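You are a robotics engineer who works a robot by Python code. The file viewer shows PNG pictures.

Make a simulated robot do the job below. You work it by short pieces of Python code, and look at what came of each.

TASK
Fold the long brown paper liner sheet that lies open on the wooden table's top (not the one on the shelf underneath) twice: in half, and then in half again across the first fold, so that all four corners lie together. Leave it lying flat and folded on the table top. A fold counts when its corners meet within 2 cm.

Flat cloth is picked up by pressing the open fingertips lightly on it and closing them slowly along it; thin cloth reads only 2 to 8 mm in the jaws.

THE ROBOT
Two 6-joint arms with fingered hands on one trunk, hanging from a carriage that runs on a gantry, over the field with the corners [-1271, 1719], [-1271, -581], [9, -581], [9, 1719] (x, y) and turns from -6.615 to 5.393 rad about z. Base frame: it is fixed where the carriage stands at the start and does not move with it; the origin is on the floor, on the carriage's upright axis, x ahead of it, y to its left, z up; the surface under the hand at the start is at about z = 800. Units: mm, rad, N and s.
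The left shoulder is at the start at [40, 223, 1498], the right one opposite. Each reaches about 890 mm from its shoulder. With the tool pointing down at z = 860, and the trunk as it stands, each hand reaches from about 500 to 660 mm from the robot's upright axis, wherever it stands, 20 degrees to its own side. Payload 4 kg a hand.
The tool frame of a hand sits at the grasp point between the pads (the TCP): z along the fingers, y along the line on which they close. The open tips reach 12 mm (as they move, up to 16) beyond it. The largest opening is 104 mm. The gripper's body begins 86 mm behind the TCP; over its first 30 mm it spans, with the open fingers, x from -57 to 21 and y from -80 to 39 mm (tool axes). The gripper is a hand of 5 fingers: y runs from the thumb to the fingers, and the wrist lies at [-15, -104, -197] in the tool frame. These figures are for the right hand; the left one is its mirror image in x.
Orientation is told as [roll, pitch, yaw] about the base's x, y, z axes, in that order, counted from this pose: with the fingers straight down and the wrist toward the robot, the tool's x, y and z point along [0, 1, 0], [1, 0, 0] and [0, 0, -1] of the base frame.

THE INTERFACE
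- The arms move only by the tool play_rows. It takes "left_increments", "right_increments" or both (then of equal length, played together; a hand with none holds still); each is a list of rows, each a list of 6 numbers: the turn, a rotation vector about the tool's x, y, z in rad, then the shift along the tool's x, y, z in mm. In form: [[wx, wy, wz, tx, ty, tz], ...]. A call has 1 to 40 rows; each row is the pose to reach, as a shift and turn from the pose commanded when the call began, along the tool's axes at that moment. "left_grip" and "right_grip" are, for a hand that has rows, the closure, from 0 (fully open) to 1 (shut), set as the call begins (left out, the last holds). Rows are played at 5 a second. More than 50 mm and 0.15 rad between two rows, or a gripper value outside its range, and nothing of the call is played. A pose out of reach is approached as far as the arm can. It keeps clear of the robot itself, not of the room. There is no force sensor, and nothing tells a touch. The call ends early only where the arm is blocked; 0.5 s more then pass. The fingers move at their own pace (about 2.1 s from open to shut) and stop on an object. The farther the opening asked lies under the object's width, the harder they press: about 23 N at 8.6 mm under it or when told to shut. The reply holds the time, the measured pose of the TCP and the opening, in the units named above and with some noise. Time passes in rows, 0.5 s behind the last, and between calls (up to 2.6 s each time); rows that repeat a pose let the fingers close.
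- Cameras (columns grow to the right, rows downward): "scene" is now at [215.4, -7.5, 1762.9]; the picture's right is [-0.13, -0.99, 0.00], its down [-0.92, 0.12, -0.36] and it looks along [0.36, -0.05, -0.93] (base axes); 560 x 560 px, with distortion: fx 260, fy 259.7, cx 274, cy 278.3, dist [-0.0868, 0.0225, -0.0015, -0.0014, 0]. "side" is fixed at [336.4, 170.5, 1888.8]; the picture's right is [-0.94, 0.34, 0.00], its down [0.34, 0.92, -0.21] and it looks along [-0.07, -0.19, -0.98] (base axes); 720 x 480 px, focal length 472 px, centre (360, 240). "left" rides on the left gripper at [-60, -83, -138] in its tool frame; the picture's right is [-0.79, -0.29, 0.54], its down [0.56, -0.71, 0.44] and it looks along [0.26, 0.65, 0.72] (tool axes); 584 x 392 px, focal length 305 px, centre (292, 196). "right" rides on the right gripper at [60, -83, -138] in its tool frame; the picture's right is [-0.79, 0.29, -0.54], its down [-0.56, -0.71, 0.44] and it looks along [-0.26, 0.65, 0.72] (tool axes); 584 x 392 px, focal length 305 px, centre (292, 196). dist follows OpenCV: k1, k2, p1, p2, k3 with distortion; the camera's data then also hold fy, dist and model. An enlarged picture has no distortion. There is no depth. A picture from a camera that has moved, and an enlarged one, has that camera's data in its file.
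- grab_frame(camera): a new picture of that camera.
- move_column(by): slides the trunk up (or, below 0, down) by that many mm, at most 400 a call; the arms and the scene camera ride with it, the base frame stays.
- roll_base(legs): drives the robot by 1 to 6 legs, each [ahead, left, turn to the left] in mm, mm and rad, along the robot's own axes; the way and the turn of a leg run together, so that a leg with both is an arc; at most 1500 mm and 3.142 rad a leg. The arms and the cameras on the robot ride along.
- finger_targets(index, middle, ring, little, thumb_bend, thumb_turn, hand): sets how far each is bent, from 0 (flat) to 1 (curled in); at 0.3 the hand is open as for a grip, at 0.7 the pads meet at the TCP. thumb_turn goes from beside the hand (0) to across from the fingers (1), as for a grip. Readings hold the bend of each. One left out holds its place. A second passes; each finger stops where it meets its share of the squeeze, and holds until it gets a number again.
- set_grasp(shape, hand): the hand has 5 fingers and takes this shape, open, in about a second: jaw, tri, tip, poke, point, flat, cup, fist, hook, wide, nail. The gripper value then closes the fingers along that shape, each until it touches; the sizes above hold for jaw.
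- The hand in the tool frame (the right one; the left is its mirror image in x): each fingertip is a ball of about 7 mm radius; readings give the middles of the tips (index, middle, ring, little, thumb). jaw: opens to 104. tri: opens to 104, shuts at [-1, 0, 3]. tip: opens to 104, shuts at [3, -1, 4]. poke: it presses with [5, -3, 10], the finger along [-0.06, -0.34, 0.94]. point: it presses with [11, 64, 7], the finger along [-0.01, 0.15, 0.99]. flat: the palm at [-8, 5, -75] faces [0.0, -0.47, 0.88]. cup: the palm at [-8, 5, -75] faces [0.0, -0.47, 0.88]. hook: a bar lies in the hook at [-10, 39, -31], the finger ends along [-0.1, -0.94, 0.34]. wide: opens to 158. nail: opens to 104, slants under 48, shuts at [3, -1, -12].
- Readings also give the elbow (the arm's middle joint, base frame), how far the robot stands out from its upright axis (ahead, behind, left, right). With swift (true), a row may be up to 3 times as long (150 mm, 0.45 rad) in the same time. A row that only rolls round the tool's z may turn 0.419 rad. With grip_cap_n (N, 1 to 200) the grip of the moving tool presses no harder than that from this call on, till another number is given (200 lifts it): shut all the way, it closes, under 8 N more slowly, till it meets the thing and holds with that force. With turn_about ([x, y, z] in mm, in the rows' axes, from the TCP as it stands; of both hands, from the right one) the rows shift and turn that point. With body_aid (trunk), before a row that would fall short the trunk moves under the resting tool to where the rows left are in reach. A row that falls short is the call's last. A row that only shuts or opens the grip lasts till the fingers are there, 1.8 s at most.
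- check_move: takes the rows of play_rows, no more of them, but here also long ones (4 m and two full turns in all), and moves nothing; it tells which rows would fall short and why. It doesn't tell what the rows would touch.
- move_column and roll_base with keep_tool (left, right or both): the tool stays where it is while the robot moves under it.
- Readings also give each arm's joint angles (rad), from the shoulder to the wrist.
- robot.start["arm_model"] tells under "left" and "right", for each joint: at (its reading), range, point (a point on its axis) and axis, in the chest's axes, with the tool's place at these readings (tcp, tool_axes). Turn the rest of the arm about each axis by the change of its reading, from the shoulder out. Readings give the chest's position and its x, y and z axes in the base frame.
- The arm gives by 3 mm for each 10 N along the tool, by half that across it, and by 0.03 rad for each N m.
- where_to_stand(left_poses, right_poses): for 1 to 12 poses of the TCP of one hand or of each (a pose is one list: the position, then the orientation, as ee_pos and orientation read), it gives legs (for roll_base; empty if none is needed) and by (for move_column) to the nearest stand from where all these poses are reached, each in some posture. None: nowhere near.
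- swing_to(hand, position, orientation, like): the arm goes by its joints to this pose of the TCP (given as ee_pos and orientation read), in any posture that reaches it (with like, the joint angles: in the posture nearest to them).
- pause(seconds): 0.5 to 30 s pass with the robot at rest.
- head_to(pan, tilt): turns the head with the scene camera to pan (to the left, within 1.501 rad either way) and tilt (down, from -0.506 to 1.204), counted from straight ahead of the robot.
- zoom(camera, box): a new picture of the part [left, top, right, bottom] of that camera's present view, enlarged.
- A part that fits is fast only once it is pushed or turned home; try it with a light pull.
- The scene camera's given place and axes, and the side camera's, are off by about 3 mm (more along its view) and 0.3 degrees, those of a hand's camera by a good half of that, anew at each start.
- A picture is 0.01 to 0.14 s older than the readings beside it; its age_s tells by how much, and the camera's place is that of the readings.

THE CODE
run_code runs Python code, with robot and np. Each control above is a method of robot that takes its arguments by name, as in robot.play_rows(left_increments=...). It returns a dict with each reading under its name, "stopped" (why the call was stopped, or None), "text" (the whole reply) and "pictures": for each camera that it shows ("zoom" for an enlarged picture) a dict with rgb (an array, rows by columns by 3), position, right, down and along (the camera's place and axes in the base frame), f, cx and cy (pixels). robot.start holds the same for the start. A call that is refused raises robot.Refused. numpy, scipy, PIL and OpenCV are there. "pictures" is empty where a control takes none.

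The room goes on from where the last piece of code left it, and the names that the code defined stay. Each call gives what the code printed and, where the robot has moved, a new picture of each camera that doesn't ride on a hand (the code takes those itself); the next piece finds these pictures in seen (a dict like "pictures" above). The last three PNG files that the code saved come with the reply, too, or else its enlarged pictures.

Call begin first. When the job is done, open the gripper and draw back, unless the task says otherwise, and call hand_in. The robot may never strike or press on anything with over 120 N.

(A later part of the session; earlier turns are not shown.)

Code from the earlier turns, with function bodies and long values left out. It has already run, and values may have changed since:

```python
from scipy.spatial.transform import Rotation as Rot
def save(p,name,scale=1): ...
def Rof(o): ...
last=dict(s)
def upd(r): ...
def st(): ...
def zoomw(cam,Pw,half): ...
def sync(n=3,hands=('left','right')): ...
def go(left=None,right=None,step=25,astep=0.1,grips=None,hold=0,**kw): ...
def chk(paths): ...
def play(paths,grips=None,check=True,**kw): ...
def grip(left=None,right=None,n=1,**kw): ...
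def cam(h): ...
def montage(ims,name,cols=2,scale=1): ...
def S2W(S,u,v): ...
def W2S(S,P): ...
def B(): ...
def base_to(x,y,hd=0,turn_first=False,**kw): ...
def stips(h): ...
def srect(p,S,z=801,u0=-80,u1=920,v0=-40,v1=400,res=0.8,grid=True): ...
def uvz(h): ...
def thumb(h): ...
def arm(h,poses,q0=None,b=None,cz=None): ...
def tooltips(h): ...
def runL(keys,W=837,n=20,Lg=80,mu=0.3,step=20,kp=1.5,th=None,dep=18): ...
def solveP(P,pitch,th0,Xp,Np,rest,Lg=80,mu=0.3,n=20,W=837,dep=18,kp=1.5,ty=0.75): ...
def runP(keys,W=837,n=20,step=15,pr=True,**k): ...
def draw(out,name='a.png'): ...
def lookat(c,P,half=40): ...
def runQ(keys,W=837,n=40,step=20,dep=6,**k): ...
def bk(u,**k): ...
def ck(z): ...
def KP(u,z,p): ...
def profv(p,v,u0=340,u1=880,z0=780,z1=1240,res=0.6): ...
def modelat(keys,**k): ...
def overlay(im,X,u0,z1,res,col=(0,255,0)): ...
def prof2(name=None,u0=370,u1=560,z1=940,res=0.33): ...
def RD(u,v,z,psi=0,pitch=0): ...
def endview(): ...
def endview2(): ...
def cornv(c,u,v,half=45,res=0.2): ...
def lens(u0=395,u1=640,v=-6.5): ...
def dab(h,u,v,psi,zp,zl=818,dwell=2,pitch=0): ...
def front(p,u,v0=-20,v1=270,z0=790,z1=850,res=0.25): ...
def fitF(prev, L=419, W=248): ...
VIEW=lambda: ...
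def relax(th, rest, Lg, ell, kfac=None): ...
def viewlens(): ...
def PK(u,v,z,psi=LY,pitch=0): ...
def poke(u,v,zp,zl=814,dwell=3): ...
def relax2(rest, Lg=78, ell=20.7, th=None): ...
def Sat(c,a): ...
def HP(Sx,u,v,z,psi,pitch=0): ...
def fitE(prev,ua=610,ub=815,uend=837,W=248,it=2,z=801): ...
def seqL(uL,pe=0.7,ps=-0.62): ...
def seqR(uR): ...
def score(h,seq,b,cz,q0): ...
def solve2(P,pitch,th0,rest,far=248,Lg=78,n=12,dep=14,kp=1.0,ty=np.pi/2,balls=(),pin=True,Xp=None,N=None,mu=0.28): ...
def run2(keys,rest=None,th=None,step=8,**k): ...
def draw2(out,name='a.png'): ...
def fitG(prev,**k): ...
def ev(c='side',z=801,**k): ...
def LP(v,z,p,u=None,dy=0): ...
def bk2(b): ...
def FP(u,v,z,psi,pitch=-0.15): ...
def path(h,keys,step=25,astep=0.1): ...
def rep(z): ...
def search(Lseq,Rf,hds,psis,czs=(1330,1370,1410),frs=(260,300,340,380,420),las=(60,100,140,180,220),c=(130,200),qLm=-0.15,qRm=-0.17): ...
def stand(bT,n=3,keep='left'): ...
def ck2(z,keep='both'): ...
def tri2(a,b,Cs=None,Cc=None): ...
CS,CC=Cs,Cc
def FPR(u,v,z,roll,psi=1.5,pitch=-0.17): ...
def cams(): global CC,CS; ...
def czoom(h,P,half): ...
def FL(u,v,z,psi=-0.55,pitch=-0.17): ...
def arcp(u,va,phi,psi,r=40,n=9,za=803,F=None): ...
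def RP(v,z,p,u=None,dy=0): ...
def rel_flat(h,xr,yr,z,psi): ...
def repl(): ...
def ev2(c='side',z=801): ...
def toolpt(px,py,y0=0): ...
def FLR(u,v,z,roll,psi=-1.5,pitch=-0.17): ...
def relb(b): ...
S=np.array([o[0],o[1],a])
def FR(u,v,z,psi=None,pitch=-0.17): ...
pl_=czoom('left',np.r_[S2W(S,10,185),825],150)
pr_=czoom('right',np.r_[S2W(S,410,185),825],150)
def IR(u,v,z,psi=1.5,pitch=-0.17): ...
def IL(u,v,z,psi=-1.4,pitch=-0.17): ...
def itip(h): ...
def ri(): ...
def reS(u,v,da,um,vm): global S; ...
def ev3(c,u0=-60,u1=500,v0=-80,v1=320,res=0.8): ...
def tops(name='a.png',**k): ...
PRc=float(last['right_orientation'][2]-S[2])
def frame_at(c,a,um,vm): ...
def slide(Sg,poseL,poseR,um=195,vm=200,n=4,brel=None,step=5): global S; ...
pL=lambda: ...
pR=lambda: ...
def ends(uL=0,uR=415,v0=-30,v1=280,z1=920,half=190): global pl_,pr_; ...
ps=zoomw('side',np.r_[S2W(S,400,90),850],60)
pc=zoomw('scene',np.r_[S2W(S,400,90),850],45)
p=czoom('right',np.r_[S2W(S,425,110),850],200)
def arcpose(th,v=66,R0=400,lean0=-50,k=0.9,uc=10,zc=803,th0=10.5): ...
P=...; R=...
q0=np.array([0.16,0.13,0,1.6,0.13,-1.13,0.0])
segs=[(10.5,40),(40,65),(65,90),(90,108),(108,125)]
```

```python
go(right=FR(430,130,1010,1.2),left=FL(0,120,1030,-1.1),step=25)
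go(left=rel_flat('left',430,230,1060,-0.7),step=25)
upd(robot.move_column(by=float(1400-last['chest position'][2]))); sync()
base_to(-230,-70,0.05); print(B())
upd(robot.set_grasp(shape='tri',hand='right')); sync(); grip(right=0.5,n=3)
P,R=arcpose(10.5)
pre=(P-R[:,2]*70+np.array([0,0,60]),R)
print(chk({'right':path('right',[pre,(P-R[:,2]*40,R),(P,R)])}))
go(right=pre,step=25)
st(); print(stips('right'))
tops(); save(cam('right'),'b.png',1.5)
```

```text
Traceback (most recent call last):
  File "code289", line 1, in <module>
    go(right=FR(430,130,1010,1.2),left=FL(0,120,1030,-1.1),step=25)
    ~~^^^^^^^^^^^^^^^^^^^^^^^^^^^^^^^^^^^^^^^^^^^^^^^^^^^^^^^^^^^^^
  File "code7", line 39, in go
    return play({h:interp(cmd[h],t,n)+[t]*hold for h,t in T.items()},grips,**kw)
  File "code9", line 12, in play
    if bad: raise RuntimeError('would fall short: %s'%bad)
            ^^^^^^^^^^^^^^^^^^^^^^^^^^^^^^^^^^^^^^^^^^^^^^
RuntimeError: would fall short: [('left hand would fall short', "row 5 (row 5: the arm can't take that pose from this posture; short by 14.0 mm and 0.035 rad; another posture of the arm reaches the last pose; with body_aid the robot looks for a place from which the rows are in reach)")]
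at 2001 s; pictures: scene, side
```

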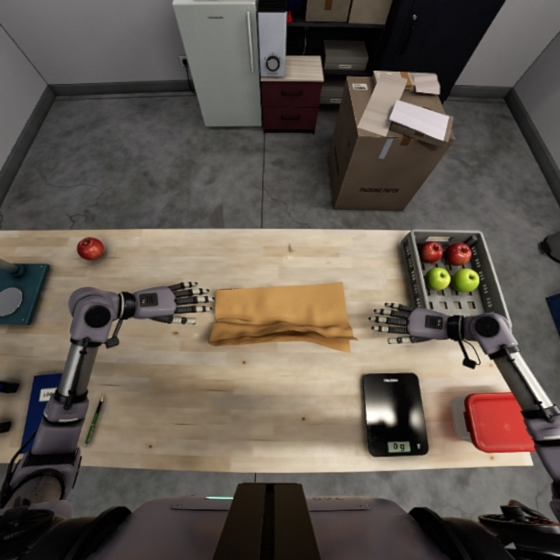

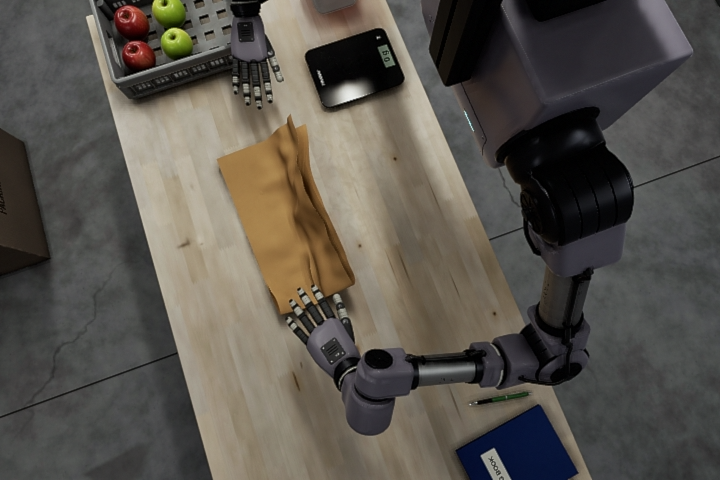

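```python
upd(robot.move_column(by=100.)); sync()
go(right=FR(430,130,1000,1.2),step=25)
Lp=rel_flat('left',480,200,1010,-0.6); print(chk({'left':path('left',[Lp])}))
go(left=Lp,step=25)
base_to(-230,-70,0.05); print(B())
upd(robot.set_grasp(shape='tri',hand='right')); sync(); grip(right=0.5,n=3)
P,R=arcpose(10.5)
pre=(P-R[:,2]*70+np.array([0,0,60]),R)
print(chk({'right':path('right',[pre,(P-R[:,2]*40,R),(P,R)])}))
go(right=pre,step=25)
st(); print(stips('right'))
tops(); save(cam('right'),'b.png',1.5)
```

```text
[]
[-229.3, -65.0, 0.049]
[]
left [148.8, 199.2, 974.3] [-0.004, -0.169, -0.546] w 36.8 q [-0.309, 0.286, 0.0, 2.15, 0.641, -1.08, -0.483]
right [318.2, -386.5, 981.3] [0.876, 0.001, 0.001] w 52.2 q [0.166, 0.583, 0.0, 1.37, 1.478, -0.972, -0.049]
base [-229.3, -65.0, 0.049] chest [-229.6, -67.4, 1446.9] t 2019.2
[[449.0, 98.0, 985.0], [460.0, 99.0, 971.0], [515.0, 59.0, 997.0], [531.0, 57.0, 989.0], [455.0, 31.0, 980.0]]
at 2019 s; pictures: scene, side, a.png, b.png
```

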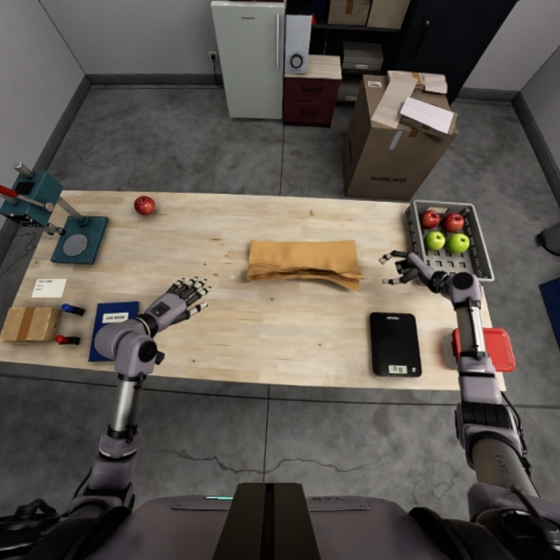

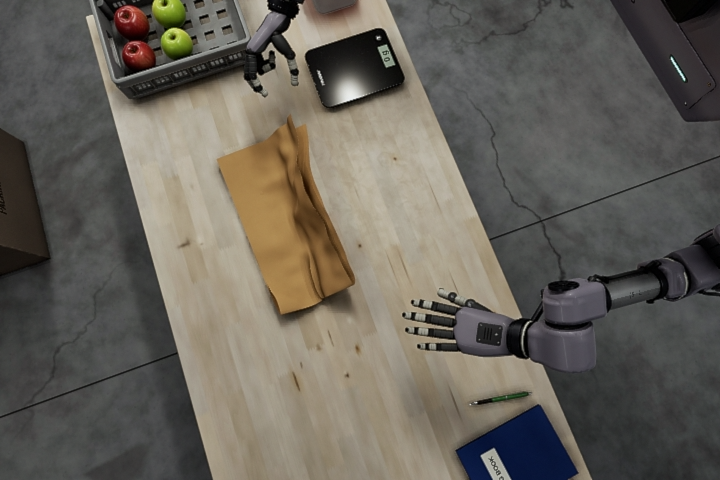

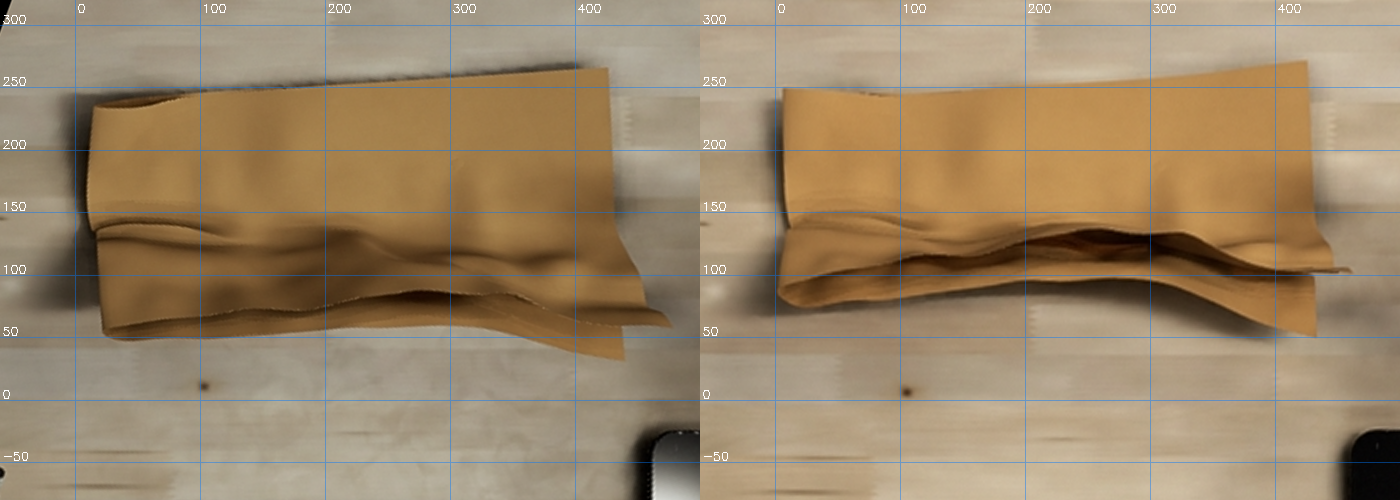

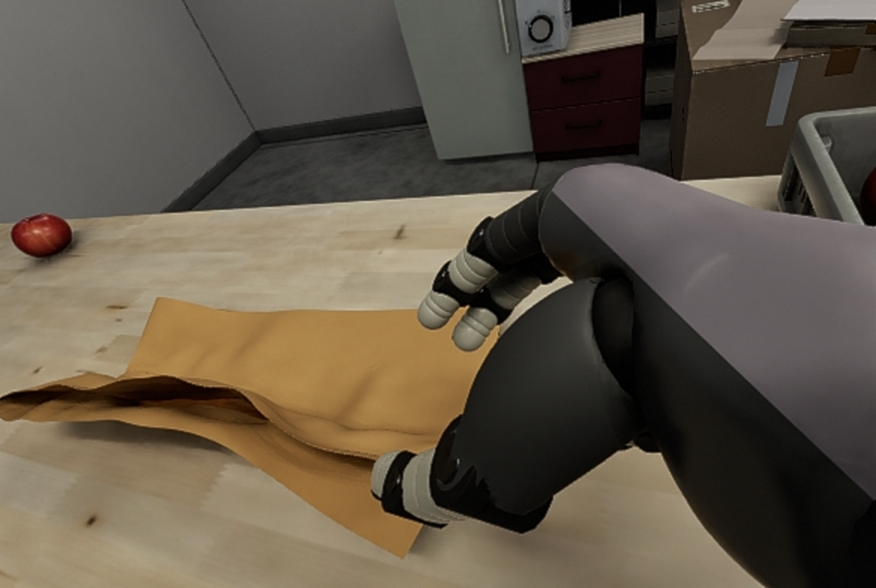

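```python
cams(); print(tri2((478,58),(461,103)),tri2((440,60),(428,104)))
grip(right=0.6,n=3)
P,R=arcpose(10.3,v=68,R0=402)
go(right=(P-R[:,2]*45,R),step=15)
go(right=(P,R),step=5)
p1=cam('right')
grip(right=1.0,n=8,grip_cap_n=6)
print(last['right_gripper_width'],stips('right'))
montage([p1,cam('right')],'b.png',scale=1.3); tops()
```

```text
[422.6  60.7 905.5   0.4] [393.1  63.1 900.    4.9]
0.0 [[399.0, 72.0, 877.0], [408.0, 71.0, 864.0], [472.0, 63.0, 895.0], [485.0, 61.0, 886.0], [403.0, 59.0, 872.0]]
at 2028 s; pictures: scene, side, b.png, a.png
```

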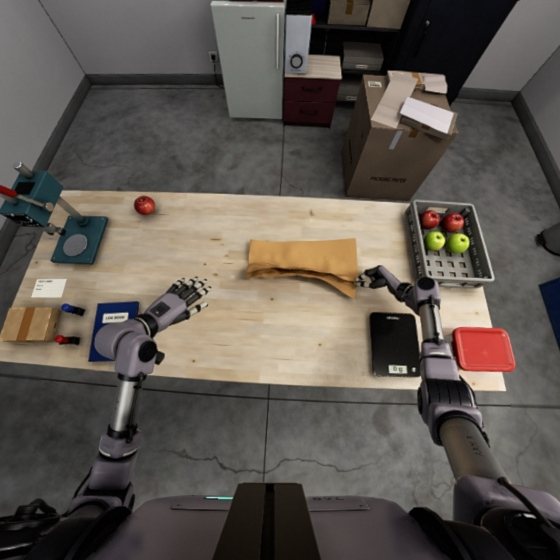

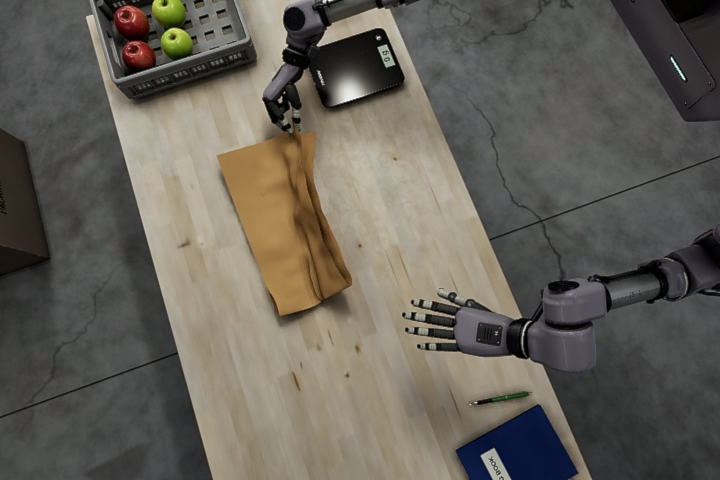

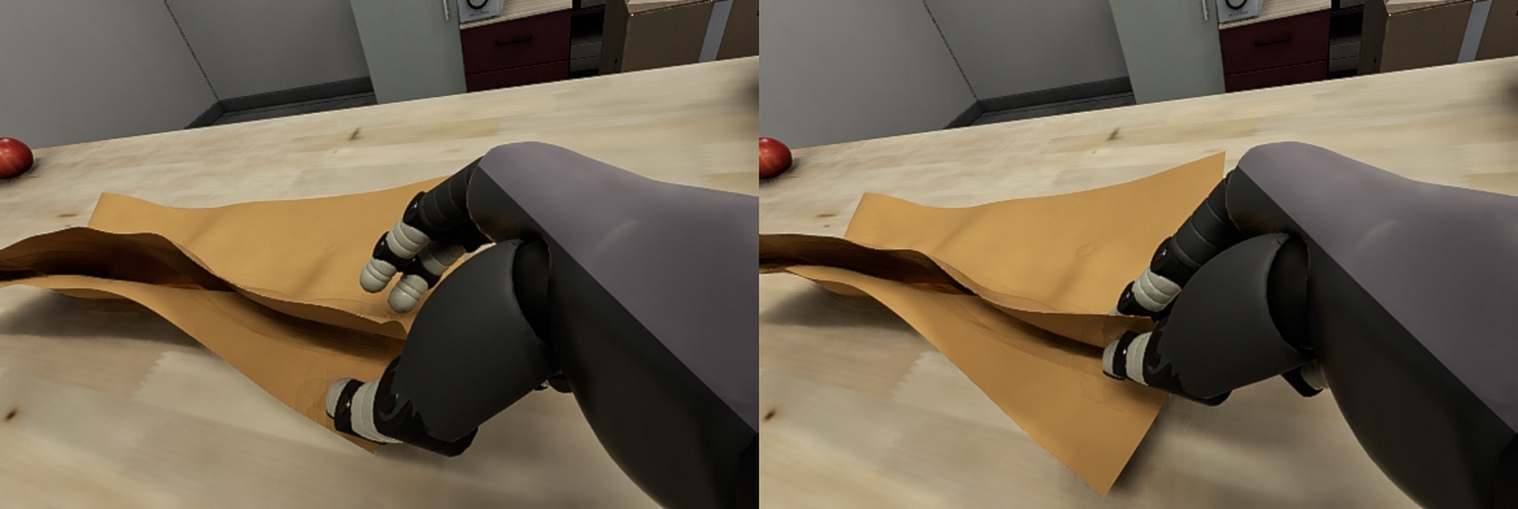

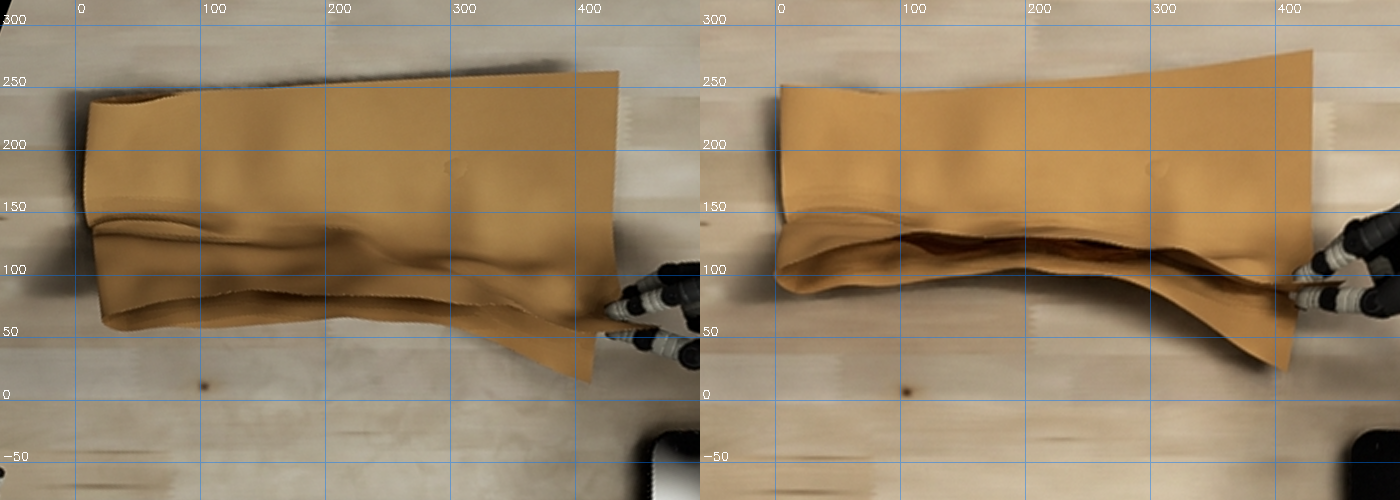

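```python
AP=lambda th:arcpose(th,v=68,R0=402)
play({'right':path('right',[AP(15),AP(20),AP(25),AP(30)],step=8,astep=0.05)})
st()
montage([cam('right'),cam('left')],'b.png',scale=1.3)
montage([zoomw('scene',np.r_[S2W(S,200,120),880],110),zoomw('side',np.r_[S2W(S,200,120),880],170)],'a.png')
```

```text
left [148.8, 199.4, 974.3] [-0.003, -0.171, -0.546] w 36.8 q [-0.309, 0.288, 0.0, 2.15, 0.642, -1.08, -0.483]
right [319.4, -287.4, 1003.8] [0.567, -0.002, -0.003] w 0.0 q [0.127, 0.257, 0.0, 1.752, 0.679, -1.145, 0.269]
base [-229.3, -65.0, 0.049] chest [-229.6, -67.3, 1446.9] t 2032.1
at 2032 s; pictures: scene, side, b.png, a.png
```

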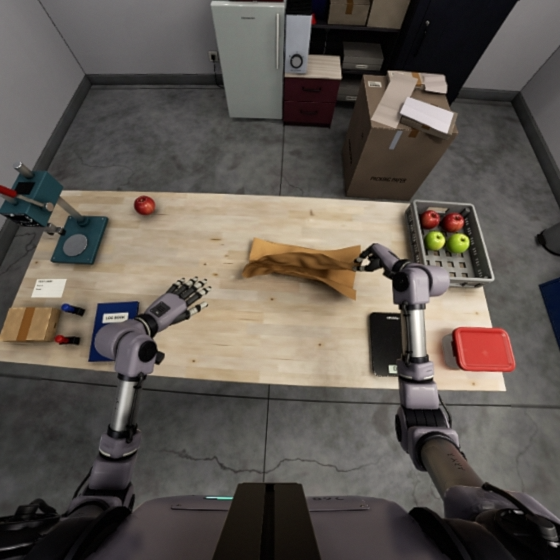

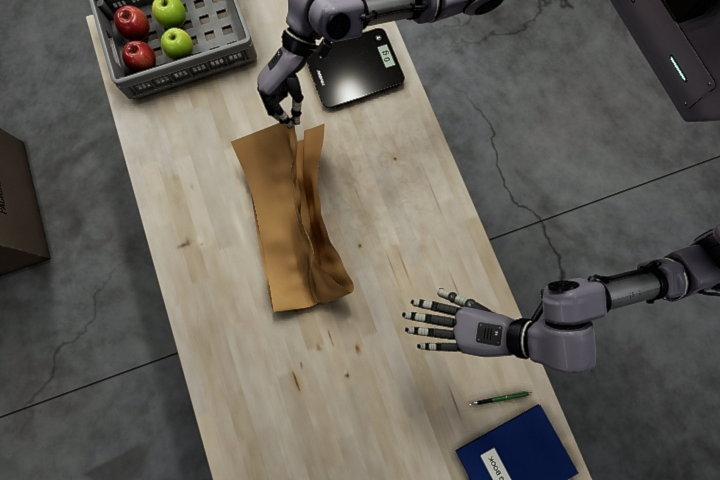

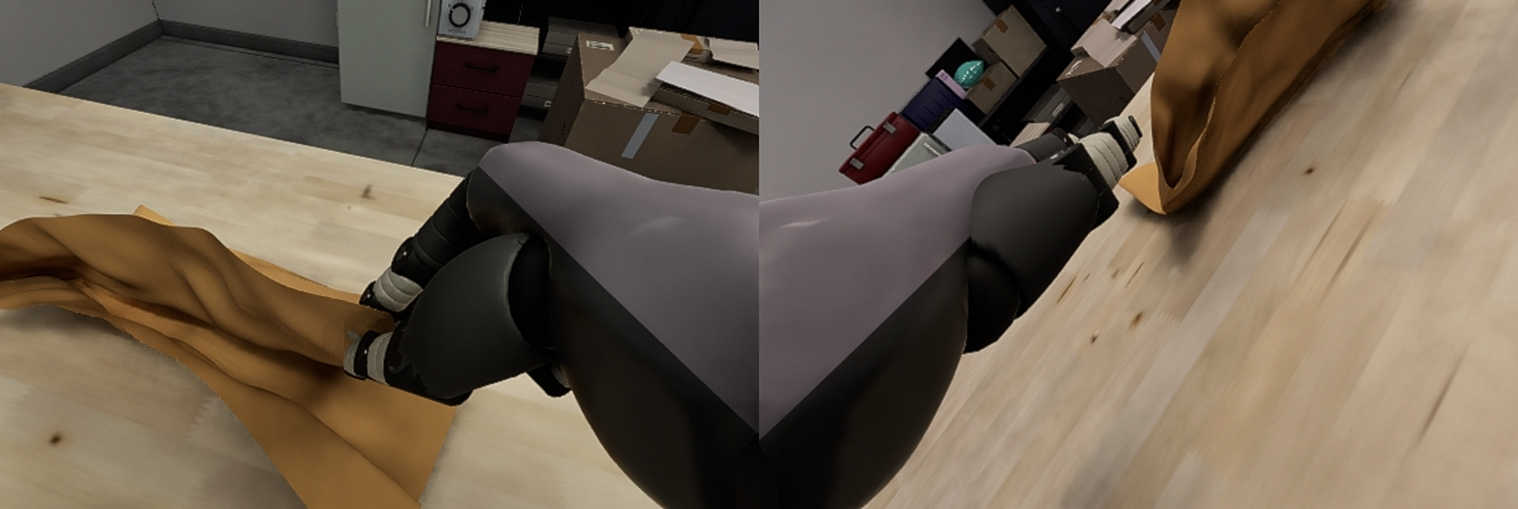

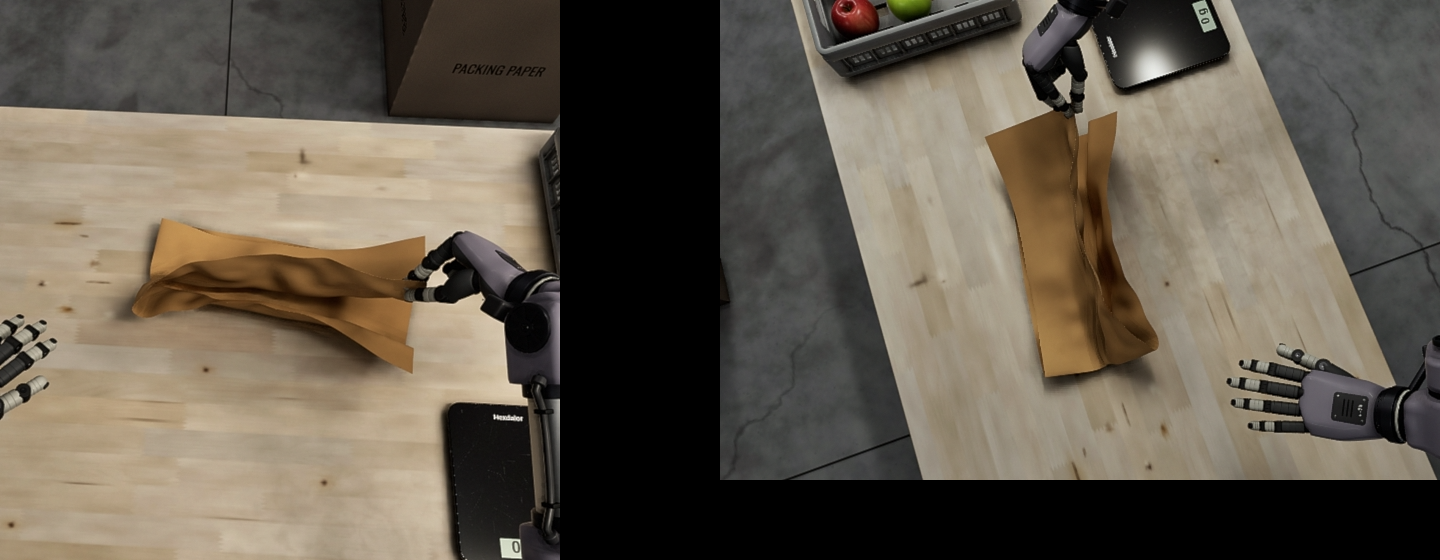

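```python
cams(); tops(u0=-60,u1=540,v0=-80,v1=380)
print(CS,CC)
```

```text
[-100.5   84.4 1888.8] [ 127.1 -265.8 1713.9]
at 2032 s; pictures: a.png
```

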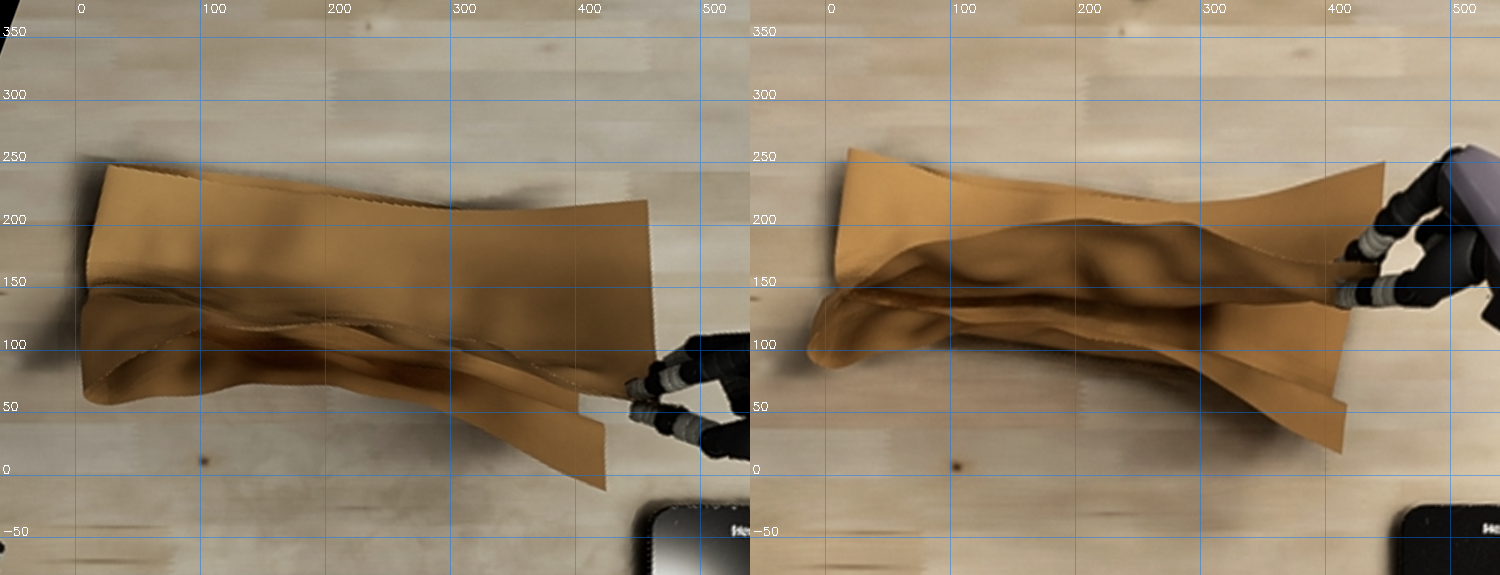

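```python
def bk(x,y,hd,cz=None,keep='right'):
    base_to(x,y,hd,turn_first=True,keep_tool=keep)
    if cz is not None and abs(cz-last['chest position'][2])>10: ck2(cz,keep)
    print(B(),last['stopped'],uvz('right'),uvz('left'))
AP=lambda th:arcpose(th,v=60,R0=402)
play({'right':path('right',[AP(35),AP(40)],step=10,astep=0.05)})
bk(-240,130,0.08,1510)
play({'right':path('right',[AP(t) for t in (45,50,55,60,65)],step=10,astep=0.05)})
st()
montage([cam('right'),cam('left')],'b.png',scale=1.3)
montage([zoomw('scene',np.r_[S2W(S,150,120),930],130),zoomw('side',np.r_[S2W(S,150,120),930],190)],'a.png')
```

```text
col None 1509.8 [-339.4 -124.6 1036.4] [ 314.3   59.4 1061.9]
[-242.7, 129.6, 0.085] None [ 314.3   59.4 1061.9] [-339.4 -124.6 1036.4]
left [127.4, 409.2, 1036.5] [-0.004, -0.17, -0.515] w 36.8 q [-0.309, 0.288, 0.0, 2.152, 0.642, -1.082, -0.482]
right [312.0, -110.6, 1168.3] [0.014, 0.005, -0.003] w 0.0 q [0.302, 0.037, 0.0, 1.957, -0.007, -1.621, 0.089]
base [-242.7, 129.6, 0.083] chest [-240.8, 129.8, 1509.8] t 2050.3
at 2052 s; pictures: scene, side, b.png, a.png
```

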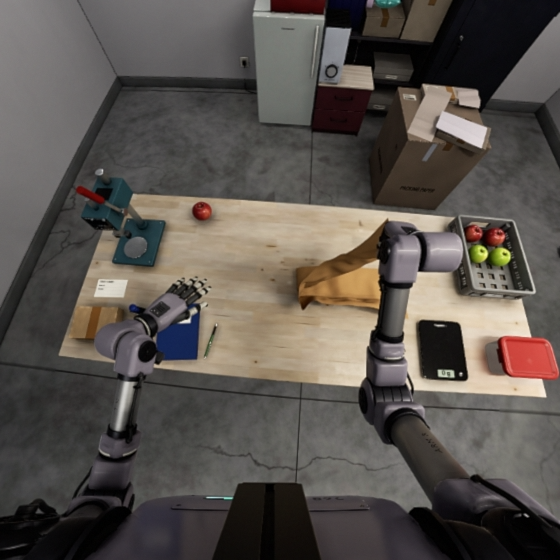

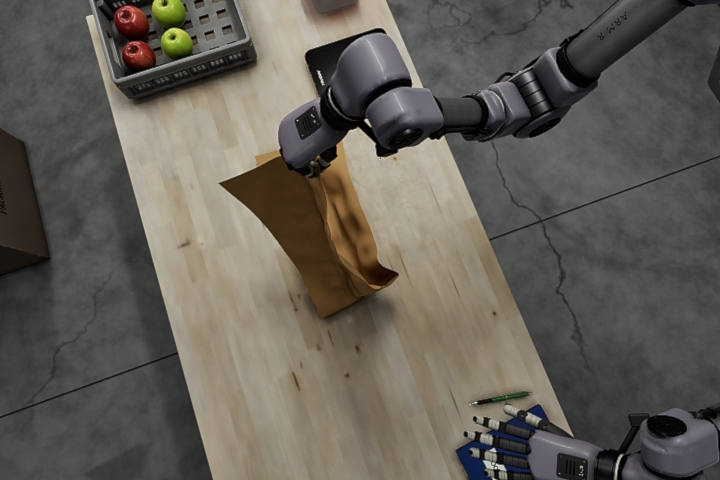

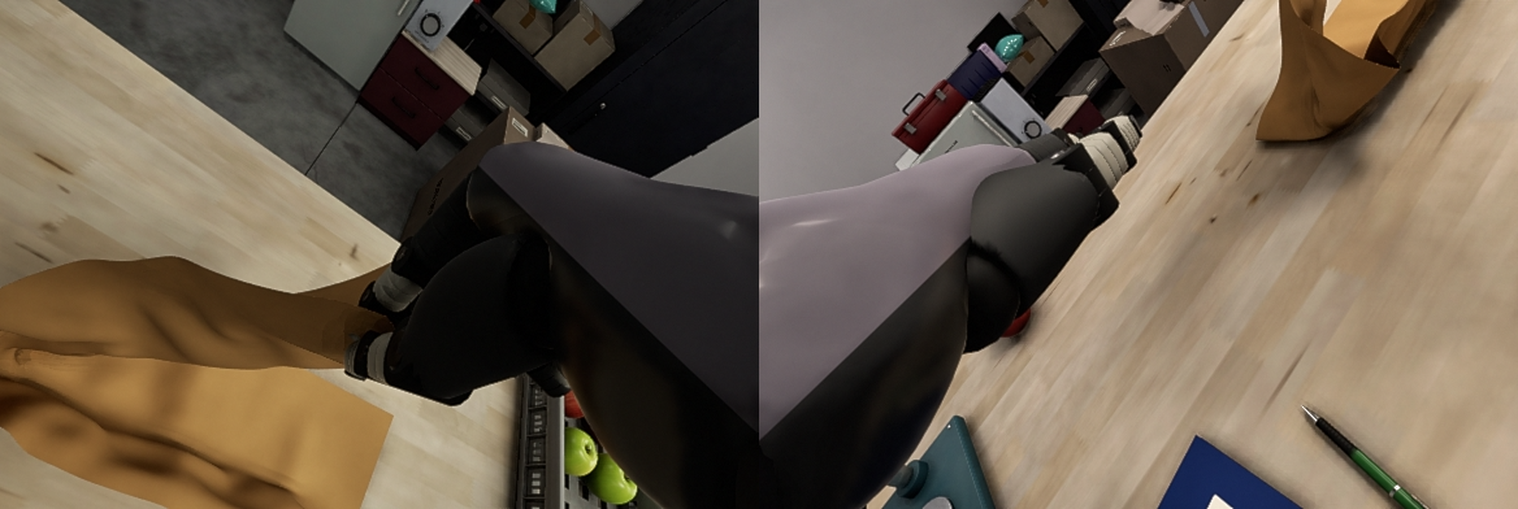

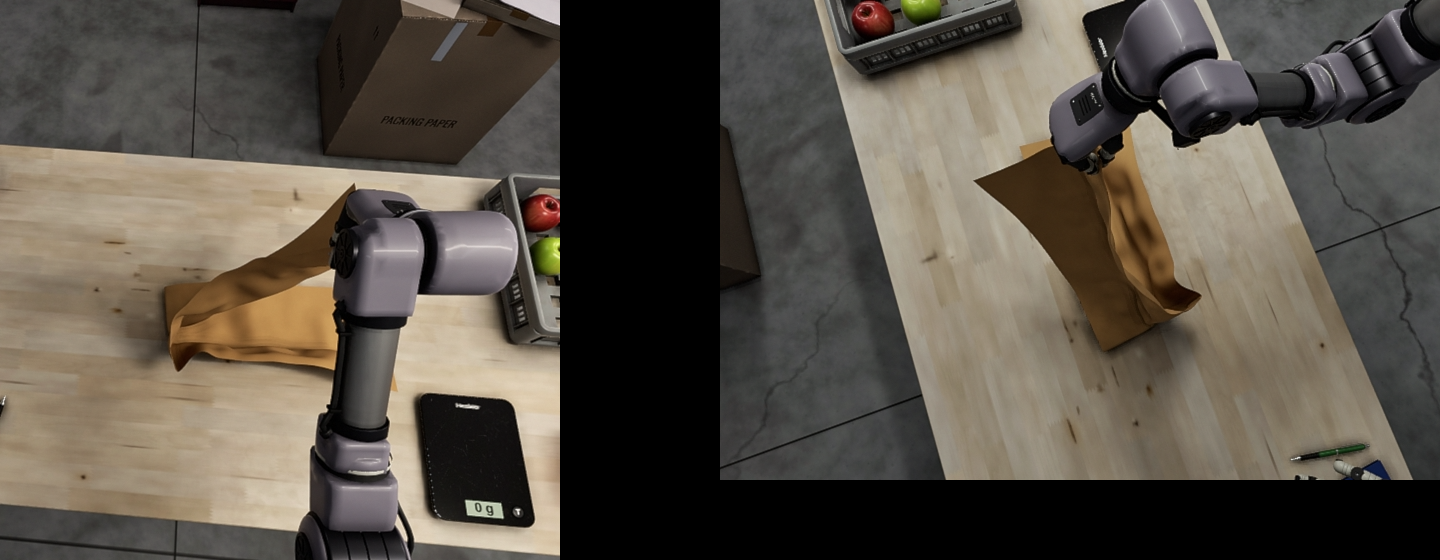

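```python
AP=lambda th:arcpose(th,v=75,R0=408)
bk(-290,310,0.3,1575)
play({'right':path('right',[AP(t) for t in (70,75,80,85,90)],step=10,astep=0.05)})
a1=zoomw('scene',np.r_[S2W(S,100,120),930],130)
bk(-300,390,0.5)
play({'right':path('right',[AP(t) for t in (95,100,105,110)],step=10,astep=0.05)})
st()
montage([a1,zoomw('scene',np.r_[S2W(S,50,120),930],130),zoomw('side',np.r_[S2W(S,100,120),930],200)],'a.png',cols=3,scale=0.8)
```

```text
col None 1574.7 [-519.1 -216.7 1102.2] [ 183.    60.5 1167.6]
[-265.2, 241.3, 0.292] None [ 183.    60.5 1167.6] [-519.1 -216.7 1102.2]
[-302.6, 391.9, 0.502] None [  11.7   73.3 1211.9] [-723.5 -329.6 1102.3]
left [-77.5, 793.3, 1102.3] [-0.004, -0.169, -0.097] w 36.8 q [-0.309, 0.291, 0.0, 2.155, 0.642, -1.084, -0.478]
right [326.3, 198.7, 1186.4] [-0.694, -0.002, -0.001] w 0.0 q [0.18, 0.154, 0.0, 1.676, -0.684, -1.484, 0.19]
base [-302.6, 391.9, 0.502] chest [-301.9, 389.7, 1574.9] t 2079.6
at 2081 s; pictures: scene, side, a.png
```

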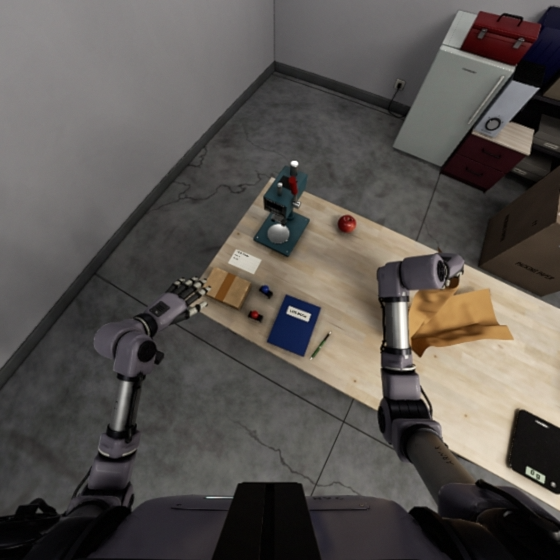

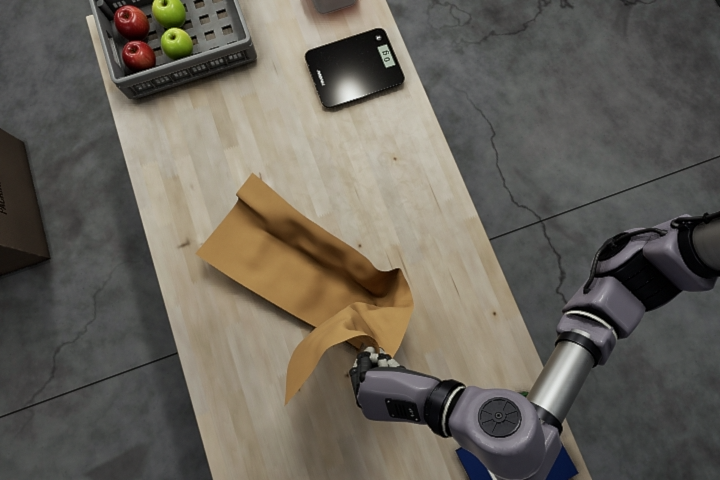

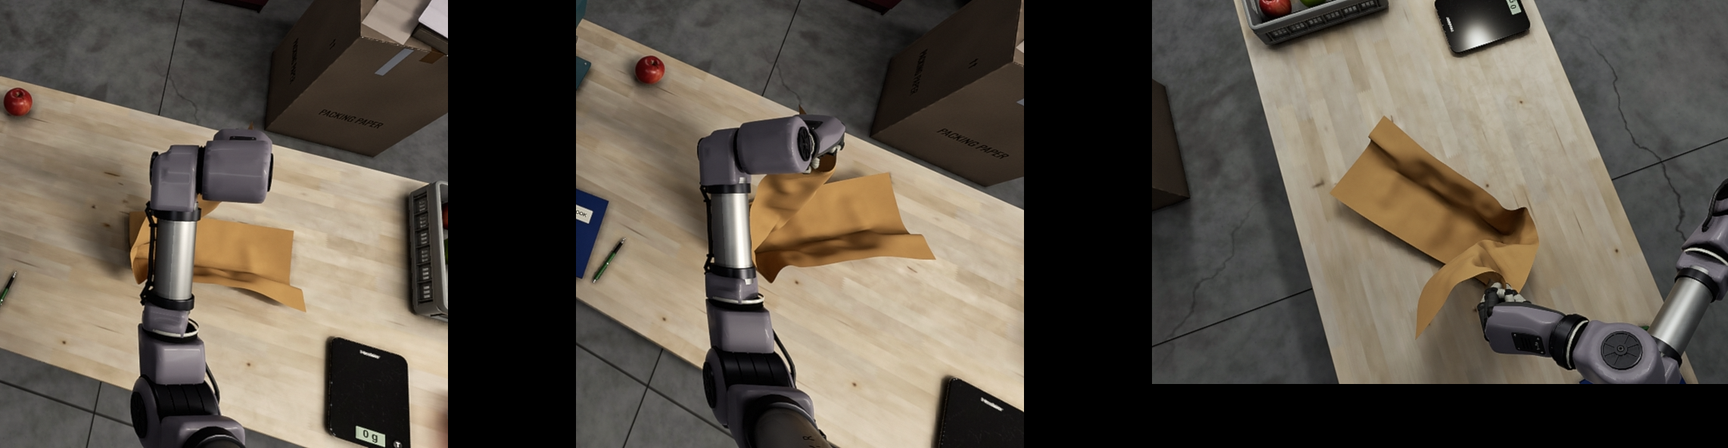

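```python
tops(u0=-400,u1=400,v0=-100,v1=420,res=1.0)
print(uvz('right'))
save(cam('right'),'b.png',1.3)
```

```text
[-129.5   75.  1186.4]
at 2081 s; pictures: a.png, b.png
```

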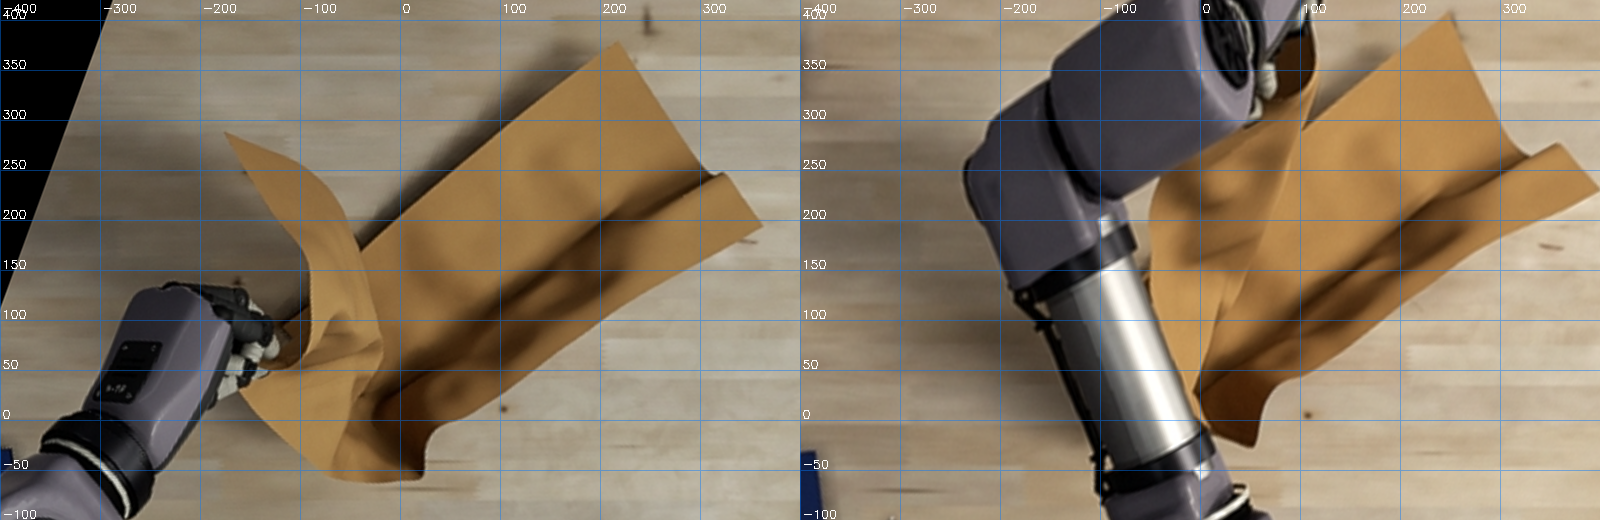

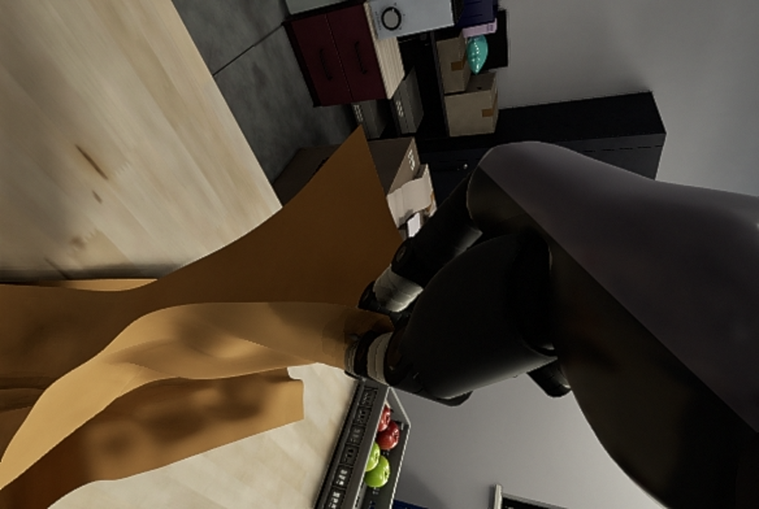

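```python
def lp(u,v,z,lean,yaw=0):
    ax=np.r_[S2W(S,0,1)-S2W(S,0,0),0]
    return np.r_[S2W(S,u,v),z],Rot.from_euler('z',yaw).as_matrix()@Rot.from_rotvec(-ax*np.radians(lean)).as_matrix()@Rot.from_euler('z',S[2]).as_matrix()@Rof([0,0,0])
seq=[lp(-130,75,1186,40),lp(-200,130,1130,50),lp(-270,150,1040,58),lp(-330,150,930,60)]
q0=np.array(last['right_joint angles'])
for i in range(3):
    best=[]
    for hd in (0.5,0.7,0.9,1.1):
        for cz in (1350,1420,1500,1575):
            for bx_ in (-300,-220,-140,-60):
                for by_ in (250,320,390,460):
                    sr=score('right',seq[i:i+2],(bx_,by_,hd),cz,q0)
                    if sr[0]>0.01: continue
                    m=min(sr[3]+0.1,sr[1]-0.15,(sr[4]-0.55)/2,sr[2])
                    best.append((round(float(m),2),hd,cz,bx_,int(by_),np.round(sr,2).tolist()))
    best.sort(key=lambda t:-t[0]); print(i,len(best)); [print('  ',x) for x in best[:6]]
```

```text
0 175
   (0.23, 0.5, 1575, -300, 460, [0.0, 0.38, 0.52, 0.13, 1.2, 1250.9, -1.27])
   (0.2, 0.5, 1500, -300, 460, [0.0, 0.35, 0.32, 0.15, 1.4, 1185.39, -1.41])
   (0.2, 0.7, 1575, -300, 390, [0.0, 0.35, 0.35, 0.22, 1.29, 1251.8, -1.43])
   (0.2, 0.9, 1575, -300, 250, [0.0, 0.38, 0.2, 0.2, 1.16, 1251.54, -1.57])
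   (0.19, 0.7, 1500, -300, 320, [0.0, 0.4, 0.19, 0.11, 1.33, 1181.64, -1.57])
   (0.19, 0.7, 1575, -300, 320, [0.0, 0.37, 0.37, 0.09, 1.13, 1245.86, -1.43])
1 215
   (0.22, 0.7, 1420, -300, 460, [0.0, 0.37, 0.24, 0.23, 1.29, 1113.13, -1.51])
   (0.22, 0.7, 1500, -220, 460, [0.0, 0.4, 0.3, 0.12, 1.33, 1163.81, -1.47])
   (0.21, 0.9, 1575, -220, 390, [0.0, 0.36, 0.3, 0.17, 1.07, 1239.7, -1.49])
   (0.2, 0.7, 1420, -300, 390, [0.0, 0.37, 0.27, 0.1, 1.11, 1118.42, -1.51])
   (0.2, 0.7, 1575, -220, 460, [0.0, 0.35, 0.48, 0.11, 1.04, 1237.64, -1.35])
   (0.2, 0.9, 1500, -300, 390, [0.0, 0.35, 0.23, 0.29, 1.09, 1188.52, -1.52])
2 167
   (0.2, 1.1, 1500, -220, 460, [0.0, 0.35, 0.2, 0.31, 1.07, 1171.49, -1.54])
   (0.19, 0.9, 1350, -300, 390, [0.0, 0.34, 0.21, 0.21, 1.02, 1050.09, -1.59])
   (0.19, 0.9, 1420, -220, 390, [0.0, 0.36, 0.22, 0.09, 1.06, 1088.96, -1.59])
   (0.18, 0.7, 1350, -300, 460, [0.0, 0.33, 0.38, 0.11, 0.99, 1049.49, -1.45])
   (0.18, 0.9, 1420, -220, 460, [0.0, 0.41, 0.18, 0.2, 1.25, 1086.23, -1.59])
   (0.16, 0.9, 1350, -300, 460, [0.0, 0.36, 0.16, 0.33, 1.22, 1041.45, -1.6])
at 2081 s; pictures: none, as the robot has not moved
```

```python
bk(-290,420,0.72,1520)
go(right=seq[1],step=10,astep=0.05)
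a1=zoomw('scene',np.r_[S2W(S,-80,120),900],130)
go(right=seq[2],step=10,astep=0.05)
st()
montage([a1,zoomw('scene',np.r_[S2W(S,-80,120),900],130),zoomw('side',np.r_[S2W(S,0,120),900],200)],'a.png',cols=3,scale=0.8)
save(cam('right'),'b.png')
```

```text
col None 1518.9 [-799.1 -414.4 1047.2] [-126.5   73.1 1186.5]
[-294.0, 418.2, 0.722] None [-126.5   73.1 1186.5] [-799.1 -414.4 1047.2]
left [-162.4, 869.0, 1047.1] [-0.003, -0.168, 0.127] w 36.8 q [-0.309, 0.29, 0.0, 2.154, 0.642, -1.084, -0.478]
right [402.6, 339.3, 1039.0] [-1.006, -0.003, 0.0] w 0.0 q [0.374, 0.155, 0.0, 0.916, -1.018, -1.367, 0.572]
base [-294.0, 418.2, 0.722] chest [-292.2, 423.8, 1518.9] t 2096.0
at 2097 s; pictures: scene, side, a.png, b.png
```

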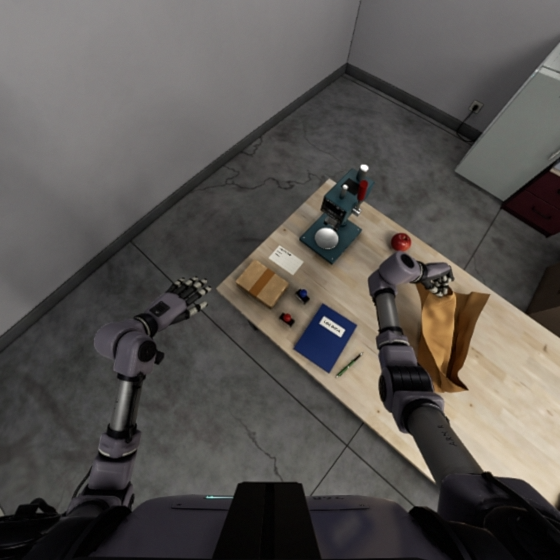

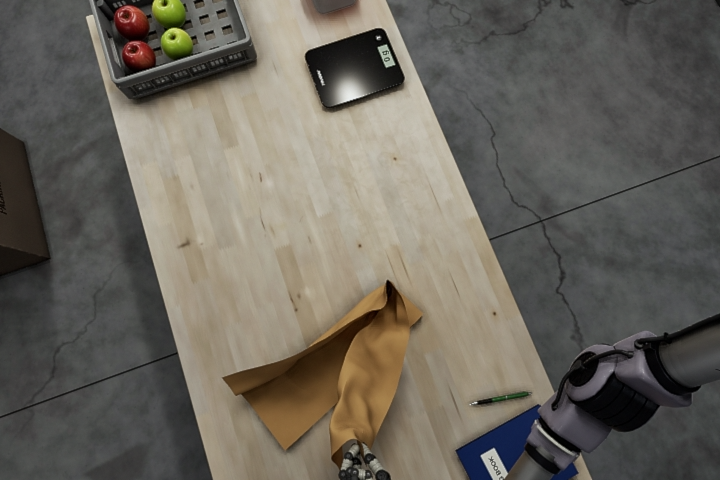

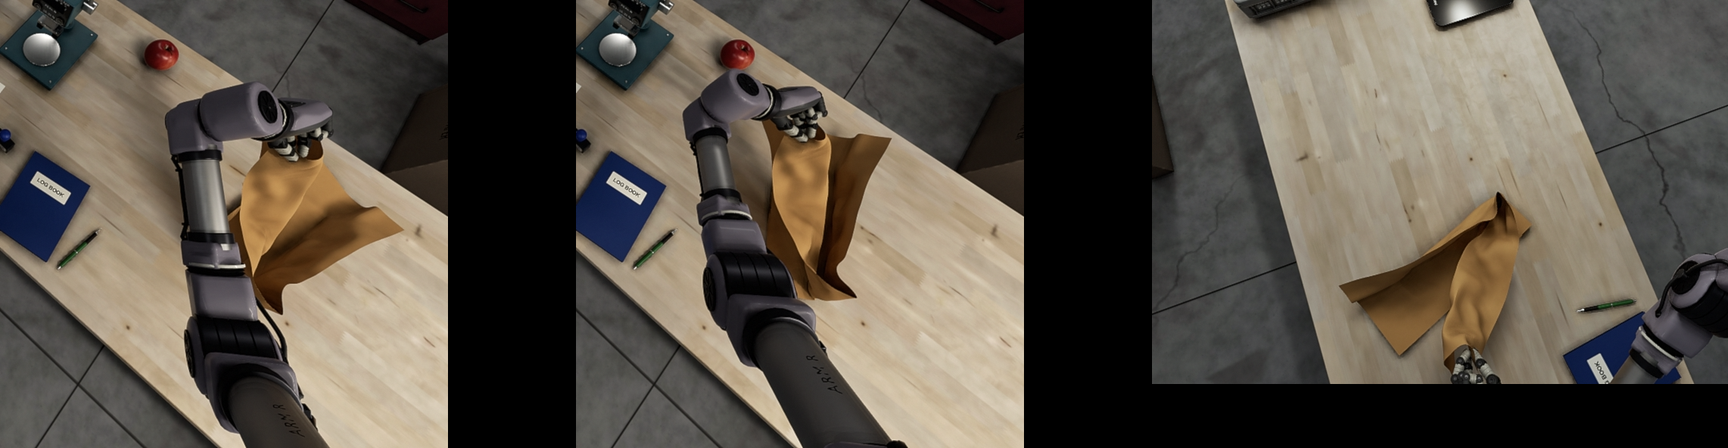

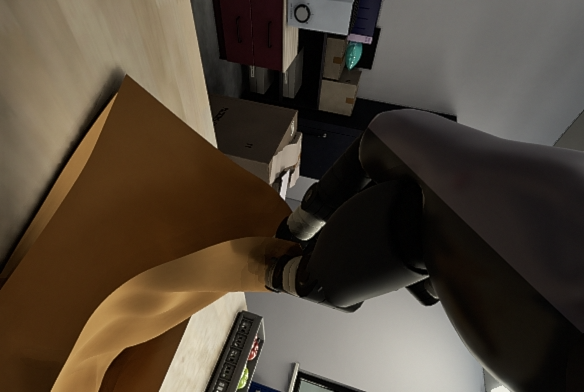

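```python
play({'right':path('right',[seq[1],seq[0]],step=10,astep=0.05)})
a0=zoomw('side',np.r_[S2W(S,50,120),900],200)
bk(-300,380,0.48,1575)
AP=lambda th:arcpose(th,v=75,R0=408)
play({'right':path('right',[AP(t) for t in (105,100,95,90)],step=10,astep=0.05)})
a1=zoomw('side',np.r_[S2W(S,50,120),900],200)
bk(-280,240,0.27)
play({'right':path('right',[AP(t) for t in (85,80,75,70,65)],step=10,astep=0.05)})
st()
montage([a0,a1,zoomw('side',np.r_[S2W(S,100,120),900],200)],'a.png',cols=3,scale=0.8)
```

```text
col None 1573.2 [-707.6 -321.9 1103.4] [-133.5   75.5 1184.6]
[-303.7, 375.1, 0.481] None [-133.5   75.5 1184.6] [-707.6 -321.9 1103.4]
[-281.5, 233.7, 0.276] None [  14.6   76.3 1211.8] [-508.6 -222.5 1102.8]
left [29.5, 578.8, 1102.9] [-0.003, -0.169, -0.327] w 36.8 q [-0.309, 0.293, 0.0, 2.161, 0.642, -1.087, -0.473]
right [327.3, -110.8, 1172.9] [0.012, 0.002, -0.001] w 0.0 q [0.021, 0.733, 0.0, 1.801, 0.487, -1.175, 0.461]
base [-281.5, 233.7, 0.276] chest [-282.0, 235.1, 1572.3] t 2128.7
at 2130 s; pictures: scene, side, a.png
```

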